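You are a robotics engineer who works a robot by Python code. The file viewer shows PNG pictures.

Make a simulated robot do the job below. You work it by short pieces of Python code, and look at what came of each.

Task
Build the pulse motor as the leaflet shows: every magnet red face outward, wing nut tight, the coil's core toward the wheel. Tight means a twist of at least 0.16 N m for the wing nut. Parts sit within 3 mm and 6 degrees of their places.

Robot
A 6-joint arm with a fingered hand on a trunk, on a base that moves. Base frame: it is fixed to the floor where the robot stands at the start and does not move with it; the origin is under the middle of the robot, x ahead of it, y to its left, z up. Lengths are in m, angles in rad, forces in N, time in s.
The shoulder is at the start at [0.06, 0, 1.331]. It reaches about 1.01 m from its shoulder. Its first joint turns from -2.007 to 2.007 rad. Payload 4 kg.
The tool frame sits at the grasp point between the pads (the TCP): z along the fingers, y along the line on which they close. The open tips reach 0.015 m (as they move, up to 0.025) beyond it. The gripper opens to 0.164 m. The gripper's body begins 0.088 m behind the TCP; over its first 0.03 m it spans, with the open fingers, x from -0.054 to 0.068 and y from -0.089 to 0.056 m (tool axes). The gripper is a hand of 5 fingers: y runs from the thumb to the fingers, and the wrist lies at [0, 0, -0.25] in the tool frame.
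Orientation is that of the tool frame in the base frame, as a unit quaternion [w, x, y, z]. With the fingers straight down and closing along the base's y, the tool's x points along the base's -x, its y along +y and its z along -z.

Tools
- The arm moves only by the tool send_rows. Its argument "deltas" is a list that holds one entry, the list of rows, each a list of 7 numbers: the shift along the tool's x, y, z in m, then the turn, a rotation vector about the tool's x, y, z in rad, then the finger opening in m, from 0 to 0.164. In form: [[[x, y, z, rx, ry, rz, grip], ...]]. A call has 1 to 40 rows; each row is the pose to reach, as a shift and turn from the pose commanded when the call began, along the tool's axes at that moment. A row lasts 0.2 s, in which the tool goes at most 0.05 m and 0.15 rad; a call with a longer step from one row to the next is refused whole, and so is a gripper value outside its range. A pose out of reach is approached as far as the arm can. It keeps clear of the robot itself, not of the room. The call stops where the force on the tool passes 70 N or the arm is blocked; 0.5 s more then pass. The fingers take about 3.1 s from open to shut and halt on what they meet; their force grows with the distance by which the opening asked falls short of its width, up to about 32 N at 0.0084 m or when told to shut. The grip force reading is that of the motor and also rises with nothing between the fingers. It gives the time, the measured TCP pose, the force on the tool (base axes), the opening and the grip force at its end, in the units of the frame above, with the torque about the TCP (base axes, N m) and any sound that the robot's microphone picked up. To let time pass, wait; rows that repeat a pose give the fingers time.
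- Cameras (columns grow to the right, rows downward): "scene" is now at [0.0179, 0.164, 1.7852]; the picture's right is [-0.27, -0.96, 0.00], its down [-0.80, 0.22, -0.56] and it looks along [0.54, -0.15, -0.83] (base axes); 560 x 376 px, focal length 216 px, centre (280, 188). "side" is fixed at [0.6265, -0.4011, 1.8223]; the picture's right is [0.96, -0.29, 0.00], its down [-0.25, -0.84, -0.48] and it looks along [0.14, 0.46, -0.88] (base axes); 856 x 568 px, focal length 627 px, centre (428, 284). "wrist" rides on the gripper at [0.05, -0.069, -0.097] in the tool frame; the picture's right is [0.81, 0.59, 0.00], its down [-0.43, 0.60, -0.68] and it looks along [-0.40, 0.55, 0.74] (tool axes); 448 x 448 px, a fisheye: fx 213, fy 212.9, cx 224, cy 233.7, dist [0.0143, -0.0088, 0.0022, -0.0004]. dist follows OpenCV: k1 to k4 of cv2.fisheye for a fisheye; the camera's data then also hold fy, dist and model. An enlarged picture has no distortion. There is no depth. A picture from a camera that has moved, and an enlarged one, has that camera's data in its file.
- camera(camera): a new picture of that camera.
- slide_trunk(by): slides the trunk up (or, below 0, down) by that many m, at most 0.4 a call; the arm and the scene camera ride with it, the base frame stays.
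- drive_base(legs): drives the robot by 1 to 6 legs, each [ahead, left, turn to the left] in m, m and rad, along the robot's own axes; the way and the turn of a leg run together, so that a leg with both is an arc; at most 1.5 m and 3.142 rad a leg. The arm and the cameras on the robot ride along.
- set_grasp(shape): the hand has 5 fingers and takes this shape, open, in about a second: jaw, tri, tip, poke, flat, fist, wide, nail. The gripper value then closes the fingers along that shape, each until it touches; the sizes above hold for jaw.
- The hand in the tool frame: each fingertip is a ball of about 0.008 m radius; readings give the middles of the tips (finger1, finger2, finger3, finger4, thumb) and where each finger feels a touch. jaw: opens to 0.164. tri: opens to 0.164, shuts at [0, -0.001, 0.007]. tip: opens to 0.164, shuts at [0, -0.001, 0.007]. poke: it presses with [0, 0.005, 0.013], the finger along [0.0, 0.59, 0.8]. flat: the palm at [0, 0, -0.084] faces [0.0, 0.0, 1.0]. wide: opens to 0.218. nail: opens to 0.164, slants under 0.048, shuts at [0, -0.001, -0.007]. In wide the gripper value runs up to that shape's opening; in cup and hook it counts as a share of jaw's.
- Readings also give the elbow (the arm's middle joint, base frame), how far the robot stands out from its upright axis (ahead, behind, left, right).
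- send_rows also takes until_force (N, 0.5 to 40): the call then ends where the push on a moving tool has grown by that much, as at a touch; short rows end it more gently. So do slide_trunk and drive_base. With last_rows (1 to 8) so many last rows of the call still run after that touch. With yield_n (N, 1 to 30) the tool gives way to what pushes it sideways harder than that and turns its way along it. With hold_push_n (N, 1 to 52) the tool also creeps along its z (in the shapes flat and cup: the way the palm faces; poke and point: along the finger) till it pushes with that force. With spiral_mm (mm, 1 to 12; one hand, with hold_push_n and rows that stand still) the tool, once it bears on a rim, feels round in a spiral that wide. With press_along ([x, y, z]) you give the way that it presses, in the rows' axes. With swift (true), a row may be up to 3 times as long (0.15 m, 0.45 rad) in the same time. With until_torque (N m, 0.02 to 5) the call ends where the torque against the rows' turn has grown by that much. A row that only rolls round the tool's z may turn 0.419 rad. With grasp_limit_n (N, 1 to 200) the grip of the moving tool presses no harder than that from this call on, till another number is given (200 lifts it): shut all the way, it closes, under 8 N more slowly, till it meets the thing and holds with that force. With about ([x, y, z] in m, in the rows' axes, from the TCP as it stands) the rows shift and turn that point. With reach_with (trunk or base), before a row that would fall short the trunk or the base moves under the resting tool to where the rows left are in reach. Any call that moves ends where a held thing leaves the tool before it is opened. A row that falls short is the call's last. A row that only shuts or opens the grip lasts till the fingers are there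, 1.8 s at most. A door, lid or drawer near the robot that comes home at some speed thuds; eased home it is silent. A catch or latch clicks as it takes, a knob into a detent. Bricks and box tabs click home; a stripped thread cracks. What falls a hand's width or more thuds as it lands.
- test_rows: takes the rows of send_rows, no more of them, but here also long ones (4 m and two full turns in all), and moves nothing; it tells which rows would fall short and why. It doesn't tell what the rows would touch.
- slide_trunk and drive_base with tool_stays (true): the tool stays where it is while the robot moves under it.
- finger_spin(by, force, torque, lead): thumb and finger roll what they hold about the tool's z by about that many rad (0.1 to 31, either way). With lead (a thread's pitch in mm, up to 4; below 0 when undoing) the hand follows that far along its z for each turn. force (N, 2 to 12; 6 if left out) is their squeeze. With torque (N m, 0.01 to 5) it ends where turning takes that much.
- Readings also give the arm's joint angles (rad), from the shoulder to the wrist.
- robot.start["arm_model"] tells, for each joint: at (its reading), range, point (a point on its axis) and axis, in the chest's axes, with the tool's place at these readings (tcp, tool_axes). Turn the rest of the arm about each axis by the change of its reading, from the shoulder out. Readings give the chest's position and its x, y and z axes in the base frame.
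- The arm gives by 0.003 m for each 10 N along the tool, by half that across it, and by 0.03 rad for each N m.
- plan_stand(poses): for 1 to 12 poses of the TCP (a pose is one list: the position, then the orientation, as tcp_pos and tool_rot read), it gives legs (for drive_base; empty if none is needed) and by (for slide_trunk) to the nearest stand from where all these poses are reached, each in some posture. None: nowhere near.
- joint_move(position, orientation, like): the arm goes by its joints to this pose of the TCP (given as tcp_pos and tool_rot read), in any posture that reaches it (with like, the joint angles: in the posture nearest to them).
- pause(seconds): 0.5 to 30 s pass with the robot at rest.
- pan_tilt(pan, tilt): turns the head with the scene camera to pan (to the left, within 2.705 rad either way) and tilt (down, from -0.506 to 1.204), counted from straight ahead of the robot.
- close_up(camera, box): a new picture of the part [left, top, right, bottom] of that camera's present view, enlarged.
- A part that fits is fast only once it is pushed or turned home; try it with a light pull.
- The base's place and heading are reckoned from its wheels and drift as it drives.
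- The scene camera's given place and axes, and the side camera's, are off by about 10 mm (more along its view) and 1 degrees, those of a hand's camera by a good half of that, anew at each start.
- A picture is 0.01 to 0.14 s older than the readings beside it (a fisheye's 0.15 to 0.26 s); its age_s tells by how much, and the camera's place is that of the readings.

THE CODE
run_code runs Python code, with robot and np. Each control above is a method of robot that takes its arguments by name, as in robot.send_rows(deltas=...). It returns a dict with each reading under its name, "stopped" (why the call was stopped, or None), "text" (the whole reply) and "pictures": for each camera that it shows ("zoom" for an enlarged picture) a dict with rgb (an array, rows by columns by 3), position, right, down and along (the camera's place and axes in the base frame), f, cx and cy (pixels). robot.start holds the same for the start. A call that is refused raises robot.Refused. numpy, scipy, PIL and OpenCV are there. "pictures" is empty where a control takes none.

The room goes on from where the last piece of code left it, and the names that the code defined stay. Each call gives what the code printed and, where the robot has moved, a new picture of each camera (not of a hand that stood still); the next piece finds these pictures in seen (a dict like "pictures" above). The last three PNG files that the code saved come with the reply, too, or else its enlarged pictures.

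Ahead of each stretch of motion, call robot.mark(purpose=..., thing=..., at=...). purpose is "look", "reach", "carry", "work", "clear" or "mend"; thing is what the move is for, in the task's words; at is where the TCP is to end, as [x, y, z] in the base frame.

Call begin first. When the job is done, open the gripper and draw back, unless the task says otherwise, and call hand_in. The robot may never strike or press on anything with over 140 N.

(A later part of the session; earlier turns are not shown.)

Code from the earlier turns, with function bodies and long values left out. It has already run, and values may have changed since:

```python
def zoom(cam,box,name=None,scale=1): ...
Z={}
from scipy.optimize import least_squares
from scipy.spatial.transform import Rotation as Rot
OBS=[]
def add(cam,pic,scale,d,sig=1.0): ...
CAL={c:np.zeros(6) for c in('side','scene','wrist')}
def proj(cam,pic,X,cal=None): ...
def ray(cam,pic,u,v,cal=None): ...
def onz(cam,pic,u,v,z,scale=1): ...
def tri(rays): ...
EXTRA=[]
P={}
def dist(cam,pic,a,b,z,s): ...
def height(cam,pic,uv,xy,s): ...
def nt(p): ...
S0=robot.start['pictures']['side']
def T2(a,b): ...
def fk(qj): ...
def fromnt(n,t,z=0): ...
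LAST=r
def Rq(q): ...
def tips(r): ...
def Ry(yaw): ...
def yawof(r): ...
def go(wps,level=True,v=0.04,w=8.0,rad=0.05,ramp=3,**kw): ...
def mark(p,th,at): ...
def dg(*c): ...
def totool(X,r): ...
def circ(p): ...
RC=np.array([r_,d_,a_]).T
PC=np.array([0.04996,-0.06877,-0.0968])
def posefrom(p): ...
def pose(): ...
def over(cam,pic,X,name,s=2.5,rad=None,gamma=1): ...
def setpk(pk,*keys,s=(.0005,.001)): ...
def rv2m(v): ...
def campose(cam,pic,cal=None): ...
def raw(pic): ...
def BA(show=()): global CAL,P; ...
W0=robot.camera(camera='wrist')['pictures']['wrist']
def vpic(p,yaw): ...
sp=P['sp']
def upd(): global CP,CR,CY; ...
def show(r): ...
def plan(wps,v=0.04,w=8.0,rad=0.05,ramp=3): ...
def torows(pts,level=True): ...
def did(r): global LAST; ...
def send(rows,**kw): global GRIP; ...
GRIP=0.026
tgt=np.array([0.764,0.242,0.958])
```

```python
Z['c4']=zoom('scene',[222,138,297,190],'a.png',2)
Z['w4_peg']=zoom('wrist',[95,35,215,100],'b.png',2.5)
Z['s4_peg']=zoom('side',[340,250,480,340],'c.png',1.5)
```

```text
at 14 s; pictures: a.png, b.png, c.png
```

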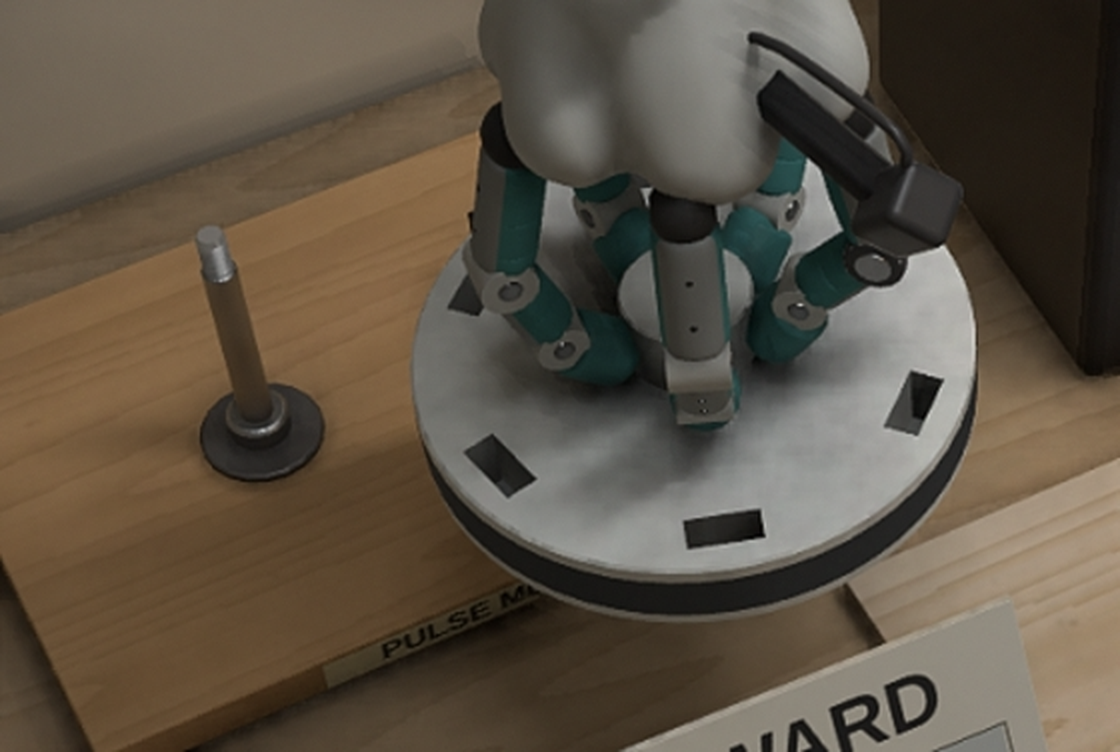

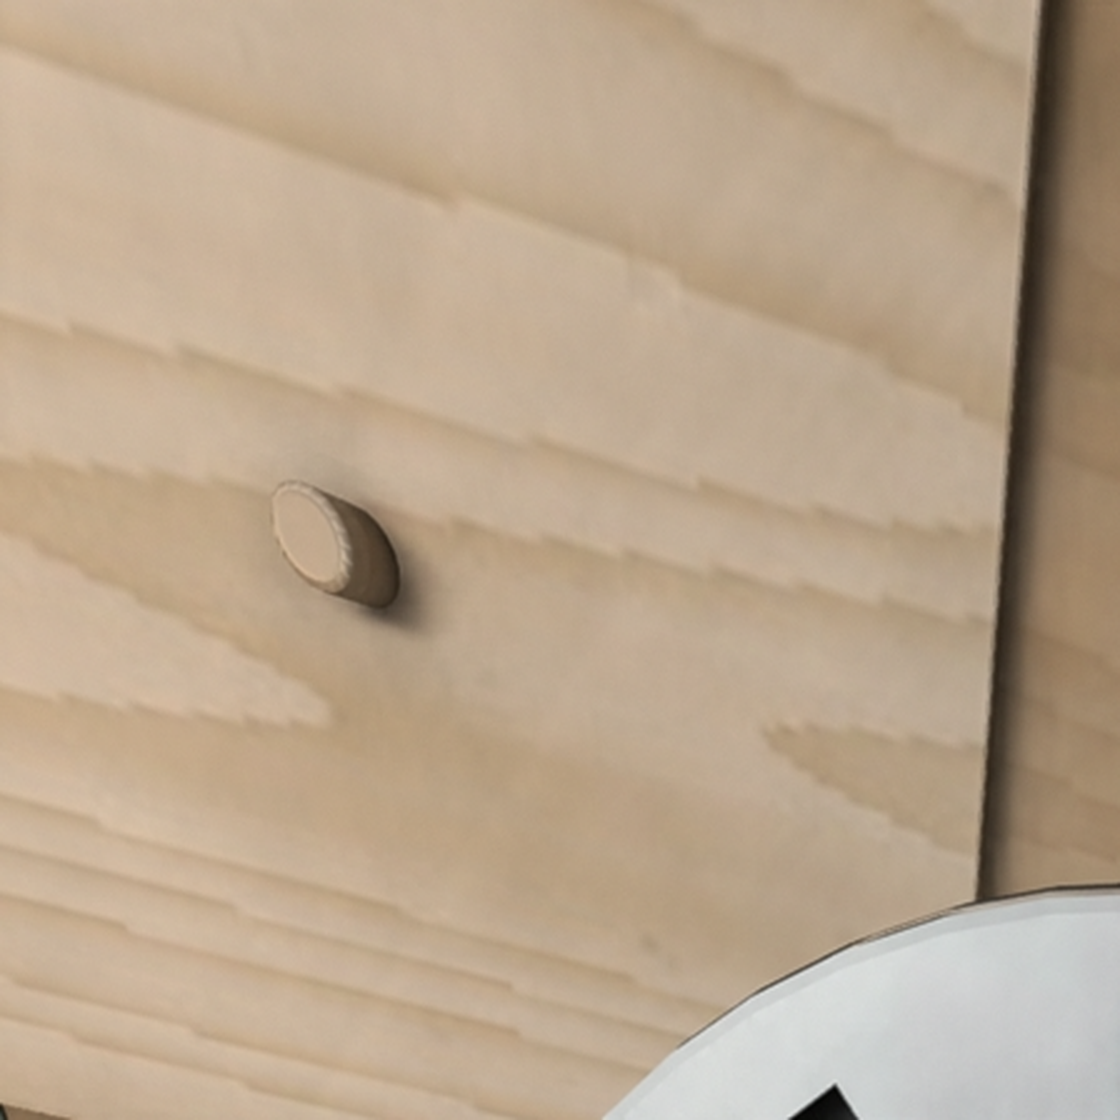

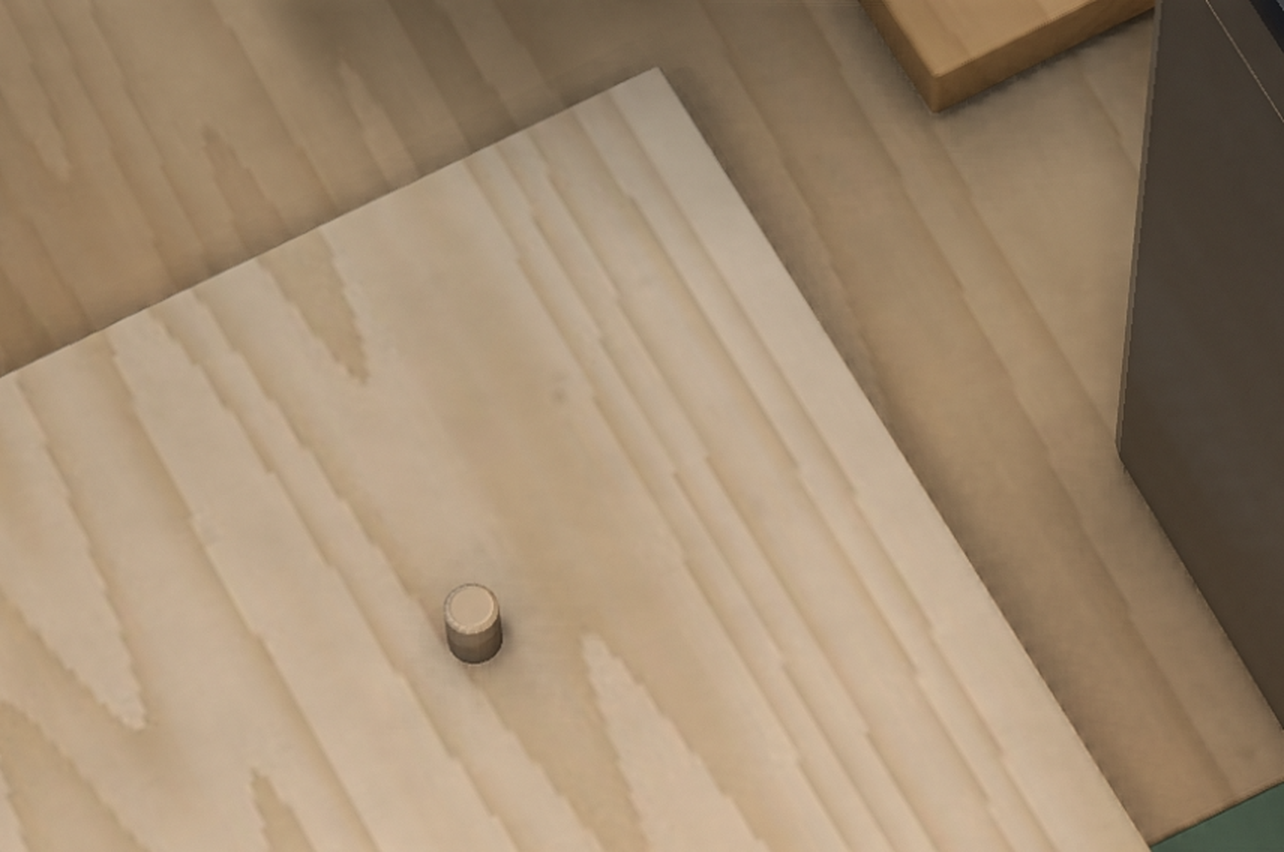

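```python
setpk('k4','w4','w4_sp','w4_peg')
add('wrist',Z['w4'],2.5,dict(rpF=dg((100,221),(268,95),(335,204),(174,315)),rpA=dg((835,107),(990,235),(920,324),(767,209)),rpD=dg((321,907),(428,942),(404,970),(297,936)),rwh=(552,789)),0.5)
add('side',Z['s4'],1.5,dict(rpA=dg((312,476),(356,471),(367,544),(324,549)),rpF=dg((483,660),(569,686),(552,719),(465,693)),rpD=dg((879,392),(922,387),(938,458),(895,464)),rwh=(620,405),sp=(932.5,65.5)),0.7)
add('scene',Z['c4'],2,dict(rpA=dg((683,520),(761,509),(766,538),(688,549)),rpF=dg((910,370),(944,378),(919,436),(885,427)),sp=(209,236)),0.6)
add('wrist',Z['w4_sp'],2.5,dict(sp=(576,728)),1)
add('wrist',Z['w4_peg'],2.5,dict(peg=(306,535)),1);add('side',Z['s4_peg'],1.5,dict(peg=(471,606),t_pp=(658,68)),0.8)
import itertools
EXTRA.append(lambda X:np.array([np.linalg.norm(X('r'+a)-X('r'+b))-np.linalg.norm(X(a)-X(b)) for a,b in itertools.combinations(['pA','pF','pD','wh'],2)])/0.00015)
BA(['wh','rwh','sp','peg','m1','m6','nut','bh'])
def kabsch(A,B):
    a,b=A.mean(0),B.mean(0);R=Rot.align_vectors(B-b,A-a)[0].as_matrix();return R,b-R@a
ks=['pA','pF','pD','wh']
Rw,tw=kabsch(np.array([P[k] for k in ks]),np.array([P['r'+k] for k in ks]))
print('wheel rot',Rot.from_matrix(Rw).as_rotvec())
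bot=Rw@np.r_[P['wh'][:2],P['t_mm'][2]]+tw
pk=CP+CAL['k4'][:3]
print('top in tool',(P['rwh']-pk)@CR,'bottom in tool',(bot-pk)@CR,'axis in tool',Rw[:,2]@CR,'bot',bot)
```

```text
chi2 102.17654014606941 dof 270
side [-1.2  3.  -3.6 -9.1  2.9 14.5] [2.4 2.2 2.  2.  2.3 1.9]
scene [-0.2  0.1  7.3  7.2 -6.7 19.7] [2.  2.1 2.2 2.  1.9 1.7]
wrist [ 3.7  2.6 -3.6 -3.7  8.6  6.6] [0.5 0.8 1.2 1.4 1.7 2. ]
ep [-3.  -0.3  0.1 -0.   0.  -1.9] 
k0 [-0.   0.1  0.3  0.6  0.3  0.4] 
k1 [ 0.3 -0.3 -0.  -0.6 -0.5 -1.1] 
k2 [ 0.2 -0.   0.5  0.3 -0.6 -0.5] 
k3 [-0.5 -0.1  0.   0.1  0.4 -0.2] 
k4 [-0.1  0.1 -0.7 -0.3  0.4  1.4] 
wh [0.702  0.0812 0.8394] [0.6 0.5 1.2]
rwh [0.7635 0.2455 0.963 ] [0.8 0.6 1.3]
sp [0.8855 0.3763 0.902 ] [1.1 0.9 1.4]
peg [0.7022 0.0806 0.8052] [0.7 0.6 1.4]
m1 [0.537  0.1244 0.8332] [0.7 0.7 1.3]
m6 [ 0.5782 -0.0811  0.8333] [0.7 0.6 1.3]
nut [ 0.5884 -0.1328  0.802 ] [0.7 0.6 1.5]
bh [ 0.7421 -0.1143  0.8117] [0.8 0.6 1.4]
wheel rot [-0.0273 -0.0008 -0.0118]
top in tool [ 0.001   0.003  -0.0068] bottom in tool [0.0004 0.0023 0.0442] axis in tool [ 0.0138  0.0151 -0.9998] bot [0.7635 0.2442 0.912 ]
at 14 s; pictures: none, as the robot has not moved
```

```python
def fitpose(model,obs,x0,prior=None):
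    """model: dict name->xyz local; obs: (cam,pic,scale,name,uv,sig); x=(t,rotvec)"""
    def res(x):
        R=rv2m(x[3:]);r=[(proj(c,p,R@model[n]+x[:3])-np.array(uv)/s)/sg for c,p,s,n,uv,sg in obs]
        if prior is not None: r.append((x-x0)/prior)
        return np.concatenate(r)
    s=least_squares(res,x0,x_scale=.001);sd=np.sqrt(np.diag(np.linalg.inv(s.jac.T@s.jac)))
    print('fit',s.x,'sd',np.round(sd*1000,2),'res',np.round(s.fun,1));return s.x
c0=np.mean([P['p'+k] for k in 'ABCDEF'],0);print(c0,P['wh']-c0)
WM={k:P[k]-c0 for k in ['wh']+['p'+k for k in 'ABCDEF']}
obs=[(o[0],o[1],1,o[2][1:],(o[3],o[4]),o[5]) for o in OBS if o[2] in('rpA','rpF','rpD','rwh')]
obs+=[('side',Z['s4'],1.5,'pE',dg((759,657),(832,607),(859,633),(786,684)),.7),('scene',Z['c4'],2,'pB',dg((463,450),(492,433),(537,479),(508,498)),.6)]
x=fitpose(WM,obs,np.r_[P['rwh']-[0,0,.024],0,0,0])
Rw=rv2m(x[3:]);bot=Rw@np.array([0,0,P['t_mm'][2]-c0[2]])+x[:3]
Rk=rv2m(CAL['k4'][3:])@CR
axt=Rw[:,2]@Rk;bott=(bot-pk)@Rk;print(axt,bott)
a0=np.mean([(np.degrees(np.arctan2(*(Rw@WM['p'+k])[[1,0]]))+30)%60-30 for k in 'ABCDEF']);print('pocket phase',a0)
```

```text
[0.7019 0.0812 0.8155] [0.0001 0.     0.0238]
fit [ 0.7634  0.2449  0.9392 -0.0258 -0.0006 -0.0115] sd [0.08 0.08 0.15 4.05 2.42 1.53] res [-0.1  0.2 -0.3 -0.  -0.2  0.2  0.3 -0.1 -0.4 -0.6 -0.   0.3  0.1 -0.2 -0.1  0.3 -0.3 -0.5 -0.2  0.1 -0.3  0.5  0.1  0.5]
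[ 0.013   0.0135 -0.9998] [0.0004 0.0023 0.0441]
pocket phase -7.252498818431927
at 14 s; pictures: none, as the robot has not moved
```

```python
def Rz(deg): return rv2m(np.array([0,0,np.radians(deg)]))
def rowsR(pts,Rend,done=1.0):
    """positions and grip from pts; orientation goes evenly to Rend by the share 'done' of the way"""
    rv=Rot.from_matrix(CR.T@Rend).as_rotvec()
    s=np.cumsum(np.linalg.norm(np.diff(np.vstack([CP,pts[:,:3]]),axis=0),axis=1))+1e-12;u=np.clip(s/s[-1]/done,0,1)
    return [[float(a) for a in np.r_[CR.T@(x[:3]-CP),rv*ui,x[4]]] for x,ui in zip(pts,u)]
def chk(rows):
    t=robot.test_rows(deltas=[rows])['text']
    if 'every row is in reach' not in t: print('TEST',t);raise RuntimeError('rows fall short')
    return rows
def upright(R,ax):
    a=R@ax;a/=np.linalg.norm(a);return rv2m(np.cross(a,[0,0,1.]))@R
sp=P['sp']
RT=Rz(-10.5)@upright(CR,axt)
tgt=np.r_[sp[:2],sp[2]+0.006]-RT@bott;print(tgt,RT[:,2])
mark('carry','wheel',[sp[0],sp[1],0.858])
pts=plan([(tgt+[-0.01,-0.011,0.004],CY,GRIP),(tgt,CY,GRIP)],v=0.03)
send(chk(rowsR(pts,RT)))
print('bore',CP+CR@bott-sp,'axis',CR@axt)
Z['s5']=zoom('side',[365,70,510,190],'a.png',1.5)
Z['c5']=zoom('scene',[200,115,285,175],'b.png',2)
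```

```text
[0.8844 0.3735 0.9521] [-0.001   0.0187 -0.9998]
t 16.3 stop None tcp [0.8851 0.3733 0.9543] yaw 139.52 tilt [0.0065 0.0176] F [0.0, 0.5, -4.9] T [-0.02, 0.0, -0.01] w 0.0362 gf 32.8
   fingertips: [[0.0223, -0.0079, 0.0059], [0.0158, 0.0204, 0.0057], [-0.0162, 0.0198, 0.0065], [-0.0211, -0.0061, 0.0047], [0.0001, -0.0209, 0.0038]] | touch: [[0.0192, -0.0052, 0.0056], [0.0125, 0.0188, 0.0056], [-0.0116, 0.0166, 0.006], [-0.0166, -0.0049, 0.0049], [0.0008, -0.0171, 0.004]] | joint angles: [-0.243, 1.066, 0.0, 0.923, 0.019, 1.136, -0.632]
bore [ 0.001  -0.0003  0.0082] axis [-0.0077  0.0011  1.    ]
at 16 s; pictures: scene, wrist, side, a.png, b.png
```

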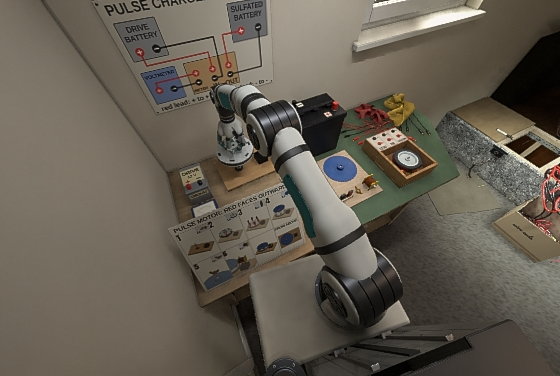

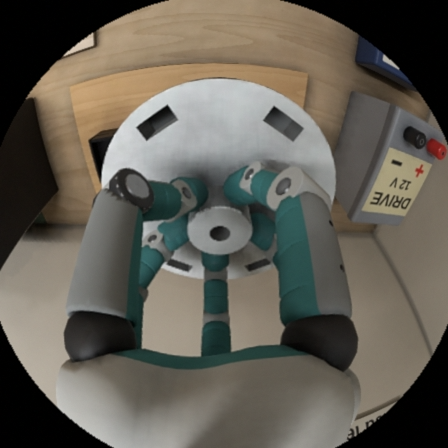

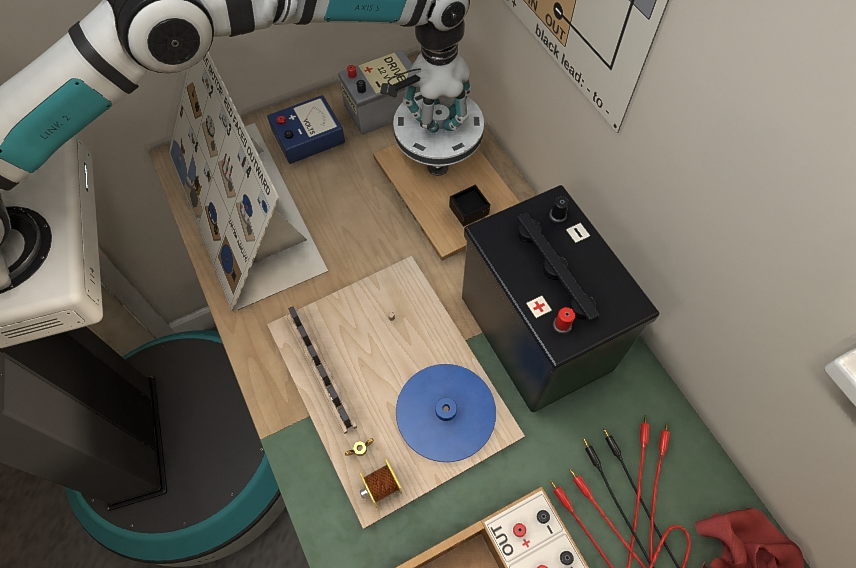

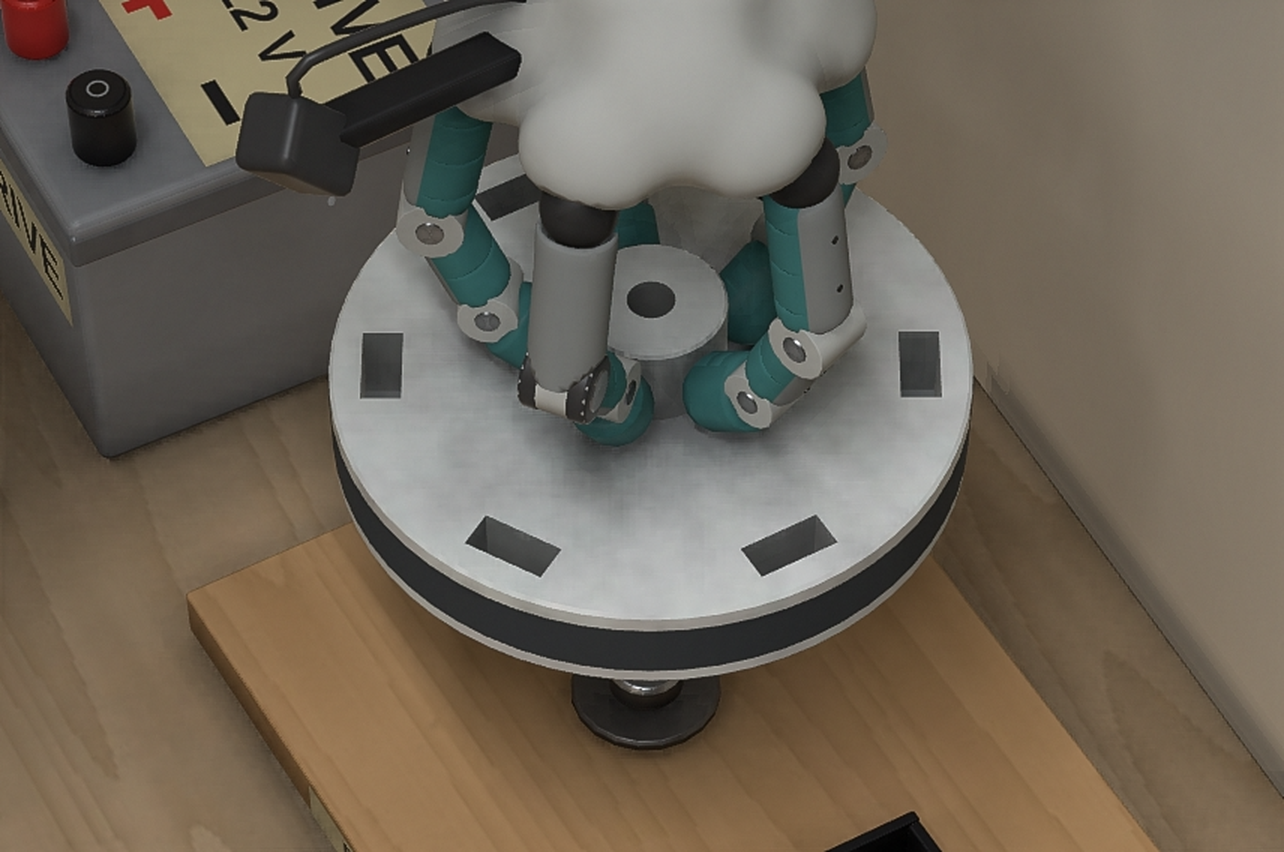

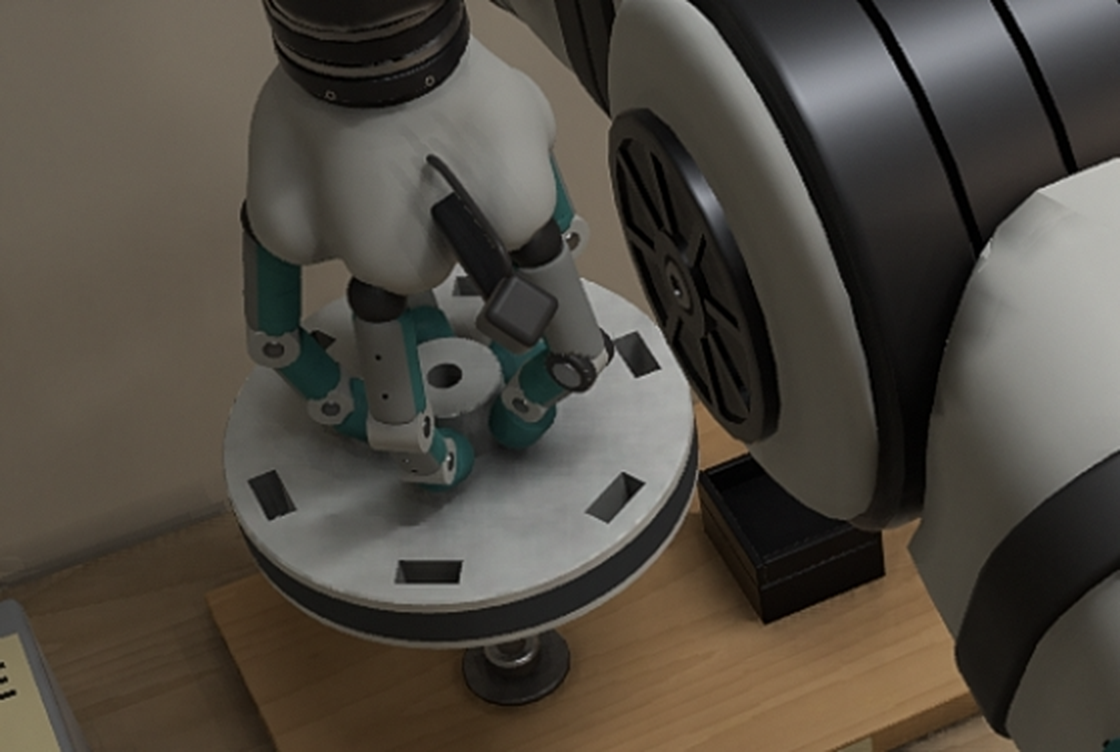

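```python
S=Z['s5'];C=Z['c5']
obs=[('side',S,1.5,'pA',dg((362,332),(403,333),(401,398),(360,397)),.7),('side',S,1.5,'pF',dg((487,516),(561,549),(541,577),(466,543)),.7),('side',S,1.5,'pE',dg((741,548),(817,515),(837,542),(761,577)),.7),('side',S,1.5,'pD',dg((898,331),(939,331),(942,397),(900,397)),.7),('side',S,1.5,'wh',(651,299),.7),
('scene',C,2,'pA',dg((398,561),(462,560),(460,583),(394,585)),.6),('scene',C,2,'pB',dg((247,480),(276,470),(297,510),(269,521)),.6),('scene',C,2,'pF',dg((622,472),(645,482),(608,523),(584,512)),.6),('scene',C,2,'wh',(444,376),.6)]
x=fitpose(WM,obs,np.r_[sp+[0,0,.035],0,0,-.19])
Rw=rv2m(x[3:]);bot=Rw@np.array([0,0,P['t_mm'][2]-c0[2]])+x[:3]
sp2=tri([ray('side',Z['s4'],932.5/1.5,65.5/1.5),ray('scene',Z['c4'],209/2,236/2)])
print('bore-sp',bot-sp,bot-sp2,'axis',Rw[:,2])
print('flange',tri([ray('side',Z['c_base_b'],511/1.5,362/1.5),ray('scene',Z['c4'],262/2,429/2)]))
```

```text
fit [ 0.885   0.375   0.9384 -0.0022 -0.0027 -0.1904] sd [0.16 0.24 0.27 5.04 4.65 3.51] res [-0.1  0.5  0.4 -0.3 -0.7 -0.  -0.  -0.1  0.2  0.4 -0.1 -0.4 -0.6  0.1  0.1 -0.1  0.1 -0.2]
bore-sp [-0.0005 -0.0014  0.0092] [-0.0005 -0.0018  0.0097] axis [-0.0025  0.0025  1.    ]
flange [0.8858 0.3766 0.8037]
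at 16 s; pictures: none, as the robot has not moved
```

```python
def rel(shifts,grip=None,**kw):
    rows=[[float(a) for a in np.r_[CR.T@np.array(s[:3],float),0,0,0,(s[3] if len(s)>3 else GRIP)]] for s in shifts]
    send(rows,**kw)
P5=CP.copy()
mark('carry','wheel',[sp[0],sp[1],0.857])
rel([[0.0004,0.0014,-d] for d in (0.003,0.007,0.011,0.015,0.02,0.025,0.03,0.04,0.05,0.06,0.07,0.08,0.088,0.093,0.097,0.101)],until_force=4.0)
print(CP-P5)
```

```text
t 21.4 stop stopped in row 16: the force on the tool changed by as much as was asked; the commanded pose now lies on the row's line, as far along as the tool got tcp [0.8839 0.3756 0.8586] yaw 139.52 tilt [0.0054 0.0175] F [1.6, 0.5, -3.7] T [-0.01, 0.04, 0.0] w 0.036 gf 32.1
   fingertips: [[0.0223, -0.0079, 0.0059], [0.0158, 0.0204, 0.0057], [-0.0154, 0.019, 0.0059], [-0.0211, -0.0061, 0.0047], [0.0, -0.0217, 0.0043]] | touch: [[0.0183, -0.0067, 0.0056], [0.0131, 0.0166, 0.0063], [-0.0121, 0.0171, 0.0064], [-0.0173, -0.0054, 0.0048], [0.0008, -0.0175, 0.0051]] | joint angles: [-0.246, 1.23, 0.0, 0.873, 0.019, 1.025, -0.632] | stopped in row 16: the force on the tool changed by as much as was asked; the commanded pose now lies on the row's line, as far along as the tool got
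[-0.0012  0.0023 -0.0957]
at 21 s; pictures: scene, wrist, side
```

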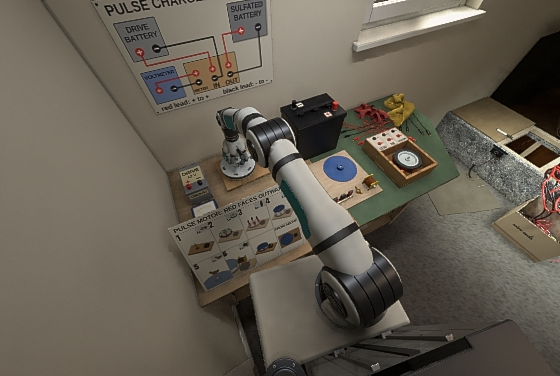

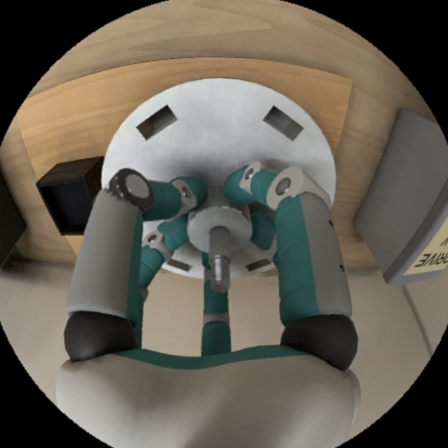

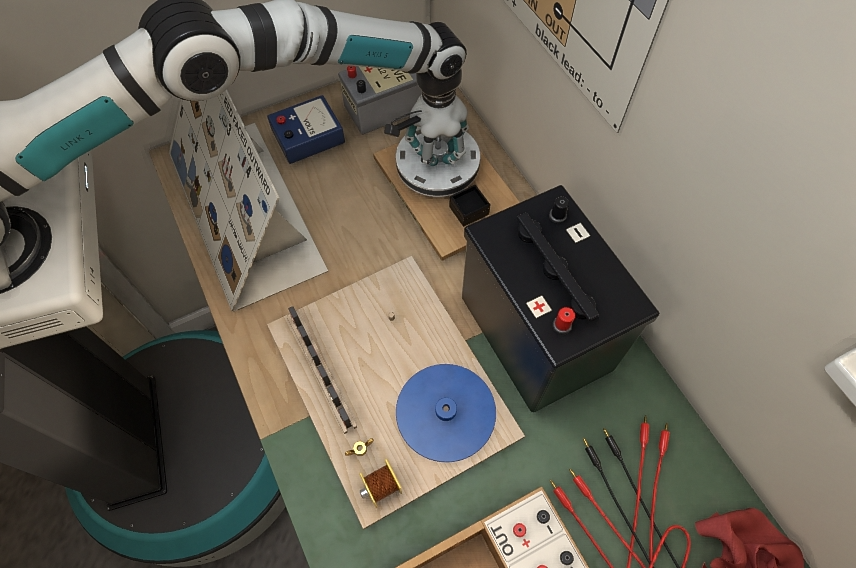

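```python
R6=LAST
Z['w6']=zoom('wrist',[125,100,320,295],'a.png',2.5)
Z['w6_h']=zoom('wrist',[15,85,125,245],'b.png',2.5)
Z['w6_b']=zoom('wrist',[300,55,370,125],'c.png',1.5)
p4,Rt4=posefrom(Z['w4'])
for nm,a,b in [('pip',(380,379),(853,563)),('dip',(450,455),(689,508))]:
    X=tri([ray('side',Z['s4'],a[0]/1.5,a[1]/1.5),ray('wrist',Z['w4'],b[0]/2.5,b[1]/2.5)]);t=(X-p4)@Rt4
    u=np.array([np.cos(np.radians(-18)),np.sin(np.radians(-18)),0]);print(nm,t,'radial',t@u,'side',t@np.array([-u[1],u[0],0]))
for nm,a,b in [('th pip',(872,267),(141,553)),('th dip',(797,311),(396,598))]:
    X=tri([ray('scene',Z['c4'],a[0]/2,a[1]/2),ray('wrist',Z['w4'],b[0]/2.5,b[1]/2.5)]);print(nm,(X-p4)@Rt4)
```

```text
pip [ 0.0495 -0.0262 -0.0388] radial 0.05520041626028782 side -0.009565436955604578
dip [ 0.0367 -0.0213 -0.0076] radial 0.041469675912067565 side -0.00894718120365821
th pip [ 0.0105 -0.0564 -0.0401]
th dip [ 0.0076 -0.0328 -0.0125]
at 21 s; pictures: a.png, b.png, c.png
```

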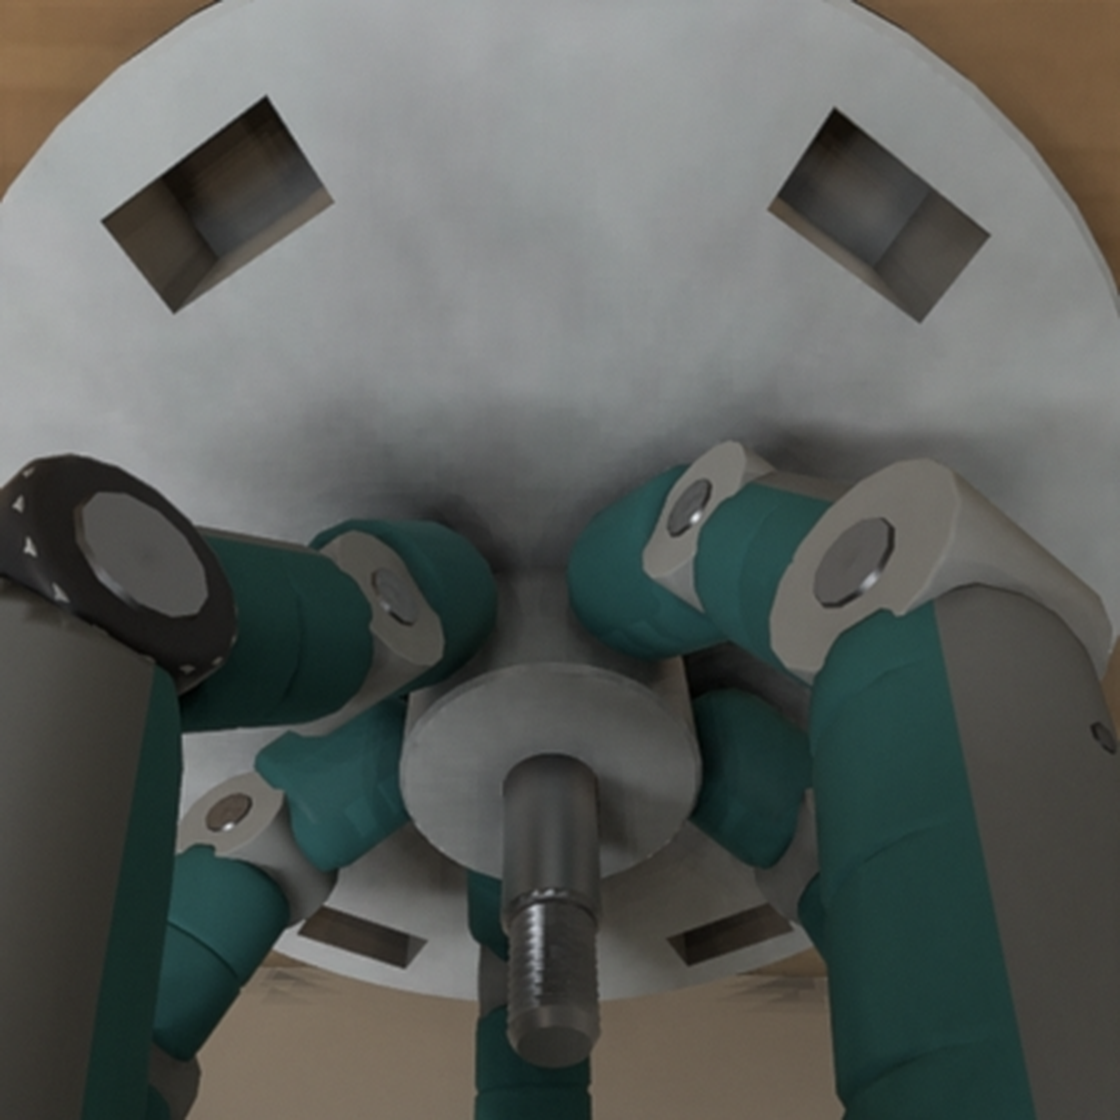

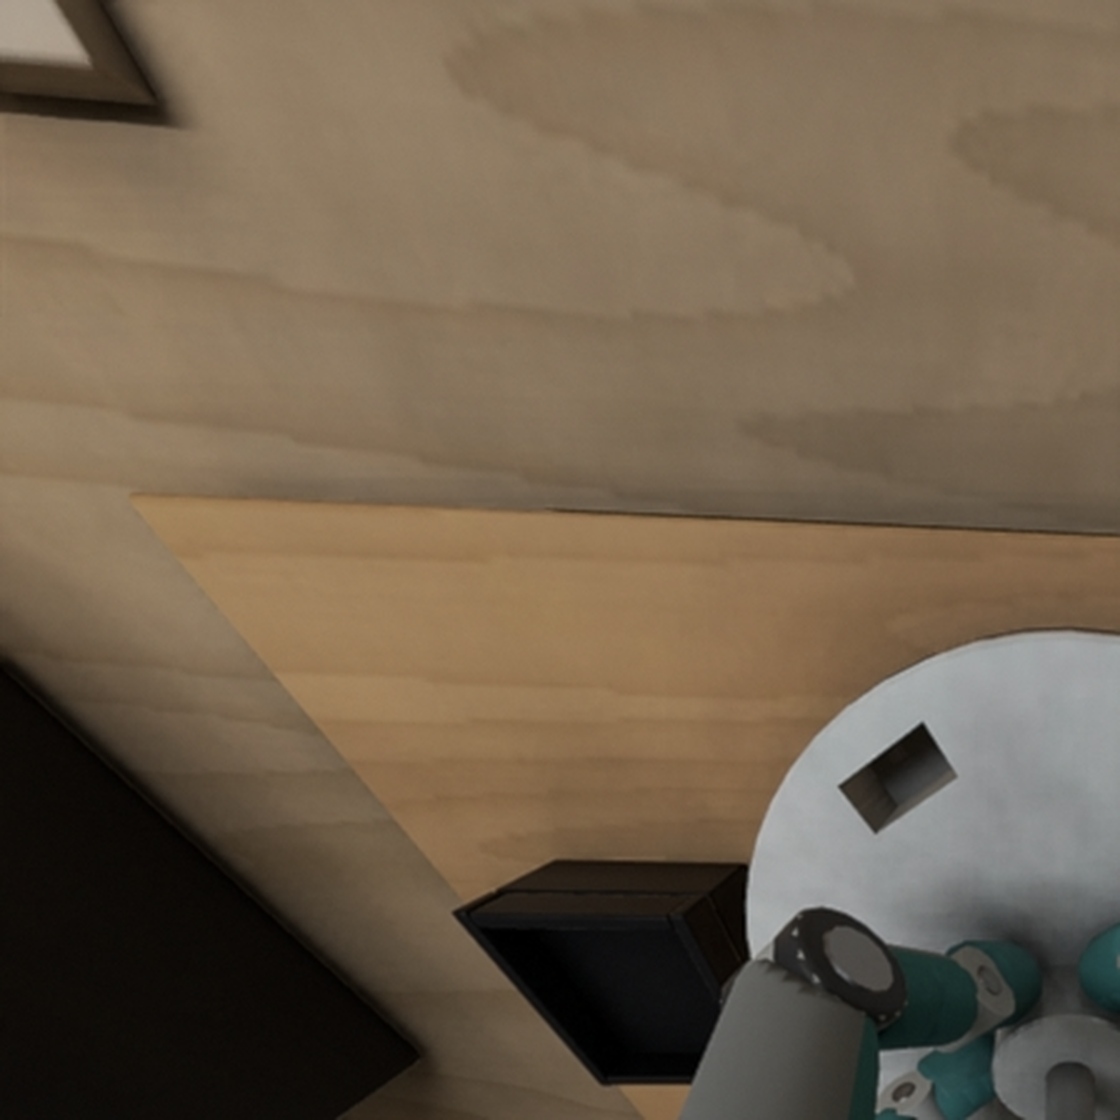

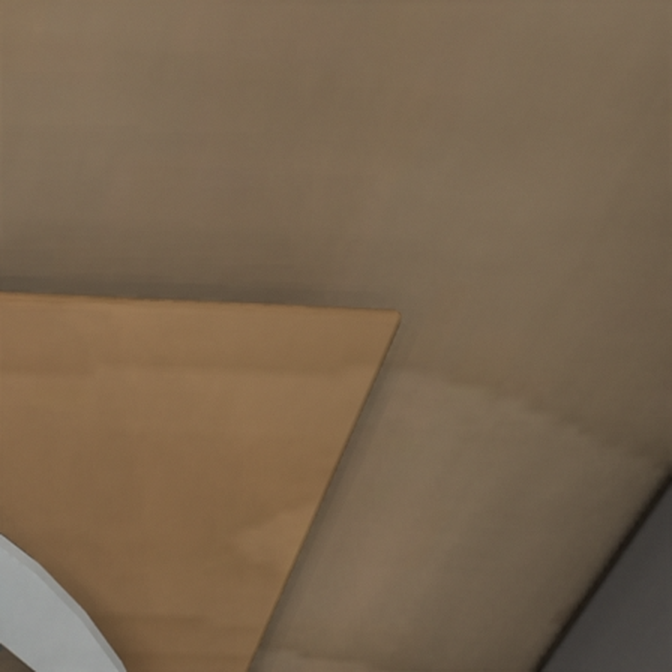

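```python
setpk('k6','w6','w6_h','w6_b')
add('wrist',Z['w6'],2.5,dict(sp=(553,1046)),0.8)
add('wrist',Z['w6_h'],2.5,dict(b_mm=(131,494),h_mm=(454,913),h_pm=(602,1085)),1.0)
add('wrist',Z['w6_b'],1.5,dict(b_mp=(400,312)),1.5)
BA(['sp','m1','m6','h_mm'])
LF=[onz('side',Z['s_all'],168,203,.784,1.5),tri([ray('side',S0,279,200),ray('scene',Z['c1_tray'],100/2,302/2)])]
print('leaflet',nt(LF[0]),nt(LF[1]))
robot.start['pictures']['scene']['ep']=0
bt=np.array([tri([ray('side',S0,*a),ray('scene',robot.start['pictures']['scene'],*b)]) for a,b in [((465,228),(250,139)),((553,365),(295,125))]]);print([nt(b) for b in bt])
BAT=nt(bt[0])
def clear(pts):
    """least gap of hand, camera and wrist to leaflet and battery"""
    out=[]
    la,lb=nt(LF[0]),nt(LF[1])
    for x in pts:
        R=Ry(x[3]);g=[9,9]
        for loc,rad in [((0.05,-0.069,-0.105),0.027),((0,0,-0.11),0.058),((0,0,-0.045),0.062+0.3*max(0,x[4]-.03)),((0,0,-0.17),0.05),((0,0,-0.25),0.07),((0,0,0.02),0.03)]:
            c=nt(x[:3]+R@np.array(loc));d=lb-la;u=np.clip(((c-la)[[0,2]]@d[[0,2]])/(d[[0,2]]@d[[0,2]]),0,1);e=la+u*d
            if c[1]>e[1]: e[1]=c[1]
            g[0]=min(g[0],np.linalg.norm(c-e)-rad)
            e=np.clip(c,[BAT[0]-.012,-0.35,0.7],[1.03,BAT[1],1.025]);g[1]=min(g[1],np.linalg.norm(c-e)-rad)
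        out.append(g)
    return np.round(np.min(out,0),3)
ROW=np.degrees(np.arctan2(*(P['m1']-P['m6'])[[1,0]]));YP=ROW+90;print(YP)
mark('work','wheel',CP-[0,0,.001])
rel([[0,0,-0.0015],[0,0,-0.003]])
print(Z.keys().__len__())
```

```text
chi2 116.13764854444798 dof 280
side [-1.6  3.6 -5.5 -8.   3.4 13. ] [2.2 2.1 1.8 1.8 2.1 1.6]
scene [ 1.3  0.2  5.1  7.3 -8.8 19.2] [1.9 2.  1.8 2.  1.7 1.3]
wrist [ 3.7  2.4 -3.7 -5.1  9.1  5.5] [0.5 0.8 1.2 1.2 1.4 1.6]
ep [-3.1 -1.1  0.  -0.   0.  -1.8] 
k0 [-0.1 -0.   0.3  0.5  0.5  0.4] 
k1 [ 0.3 -0.5 -0.  -0.9 -0.4 -1.1] 
k2 [ 0.3  0.2  0.5  0.4 -0.5 -0.3] 
k3 [-0.4  0.2  0.1  0.2  0.4 -0.1] 
k4 [-0.2  0.5 -0.1  0.3  0.1  1.4] 
k6 [-0.  -0.6 -0.7 -0.6 -0.  -0.2] 
sp [0.8856 0.3774 0.9029] [0.9 0.7 1.3]
m1 [0.5369 0.1246 0.8331] [0.7 0.7 1.3]
m6 [ 0.5783 -0.0811  0.8332] [0.7 0.6 1.3]
h_mm [0.8883 0.2232 0.8366] [0.7 0.6 1.3]
leaflet [0.4561 0.092  0.784 ] [0.6039 0.0845 1.0414]
[array([ 0.8359, -0.0875,  1.0256]), array([ 0.8247, -0.3382,  1.0213])]
191.40466902723915
t 22.1 stop None tcp [0.884  0.3759 0.8586] yaw 139.51 tilt [0.0065 0.0167] F [-1.1, -0.4, 1.2] T [-0.05, 0.05, 0.0] w 0.035 gf 32.5
   fingertips: [[0.0223, -0.0079, 0.0059], [0.0158, 0.0204, 0.0057], [-0.0154, 0.019, 0.0059], [-0.0211, -0.0061, 0.0047], [0.0, -0.0217, 0.0043]] | touch: [[0.0191, -0.0059, 0.0048], [0.0129, 0.017, 0.0068], [-0.012, 0.0167, 0.0058], [-0.0167, -0.0055, 0.0048], [0.001, -0.0167, 0.0051]] | joint angles: [-0.246, 1.234, 0.0, 0.867, 0.017, 1.026, -0.63]
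39
at 22 s; pictures: scene, wrist, side
```

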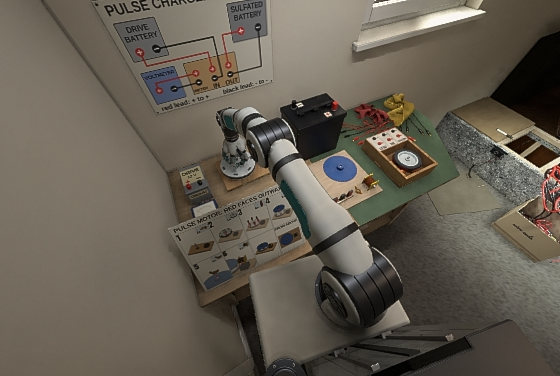

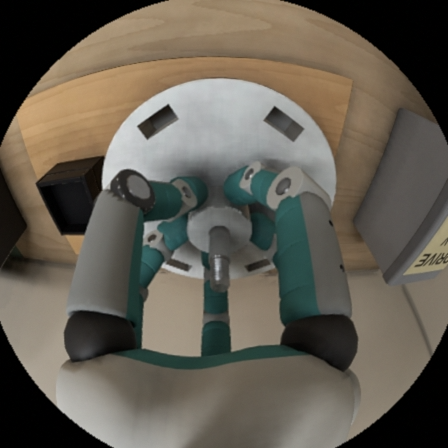

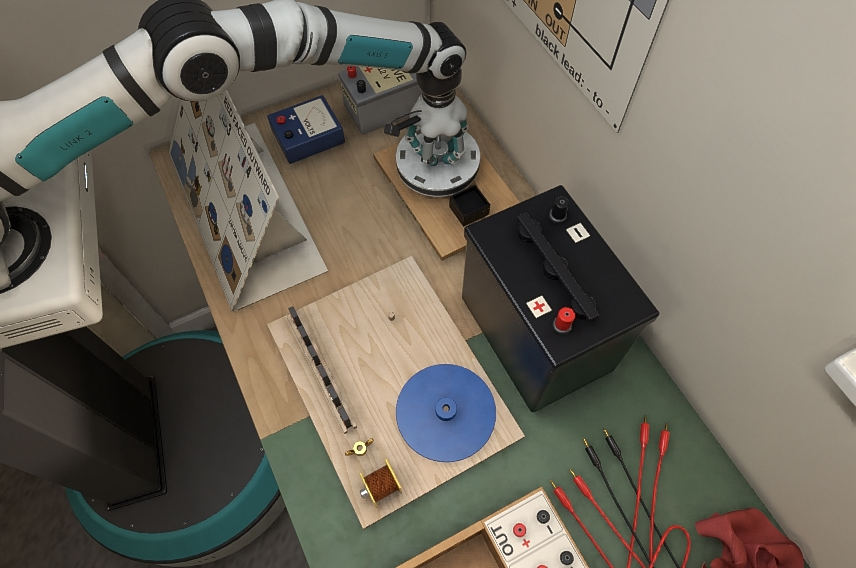

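```python
MID=fromnt(0.725,-0.005,0.94)
mark('clear','wheel',CP+[0,0,.08])
p0=CP.copy()
hov=P['m6']+[0,0,0.032+0.002]
a=np.array([np.r_[p0+[0,0,.002],CY,0.045],np.r_[p0+[0,0,.003],CY,0.055]])
GRIP=0.055
b=plan([(p0+[0,0,0.10],CY,0.055),(MID,170,0.045),(hov+[0.005,0.005,0.04],YP,0.036),(hov,YP,0.036)],rad=[0.03,0.1,0.03])
b[0,2]=max(b[0,2],a[-1,2]+.004)
pts=np.vstack([a,b]);print(len(pts),clear(pts))
k=2+int(np.argmax(b[:,2]>p0[2]+0.07))
print(pts[:k+3])
rows=chk(torows(pts))
mark('reach','magnet 1',hov)
send(rows)
Z['w7']=zoom('wrist',[160,130,290,260],'a.png',2.5)
Z['s7']=zoom('side',[385,118,495,225],'b.png',1.5)
Z['c7']=zoom('scene',[208,138,288,194],'c.png',2)
```

```text
21 [0.094 0.059]
[[  0.884    0.3759   0.8606 139.5145   0.045 ]
 [  0.884    0.3759   0.8616 139.5145   0.055 ]
 [  0.884    0.3759   0.8717 139.5145   0.055 ]
 [  0.884    0.3759   0.8979 139.5145   0.055 ]
 [  0.8835   0.3753   0.9372 139.5922   0.055 ]
 [  0.8658   0.3519   0.9566 142.6936   0.054 ]
 [  0.8422   0.3206   0.9541 146.8433   0.0526]]
t 27.4 stop None tcp [ 0.58   -0.0814  0.8609] yaw 191.36 tilt [-0.0017  0.0059] F [0.2, -0.1, 0.9] T [-0.02, 0.01, -0.02] w 0.0357 gf 0.0
   fingertips: [[0.0256, -0.0078, 0.0074], [0.0155, 0.0212, 0.0068], [-0.015, 0.0212, 0.0054], [-0.0234, -0.0079, 0.0078], [0.0003, -0.0256, 0.0066]] | joint angles: [0.618, 0.688, 0.0, 1.96, 0.009, 0.497, -2.398]
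at 27 s; pictures: scene, wrist, side, a.png, b.png, c.png
```

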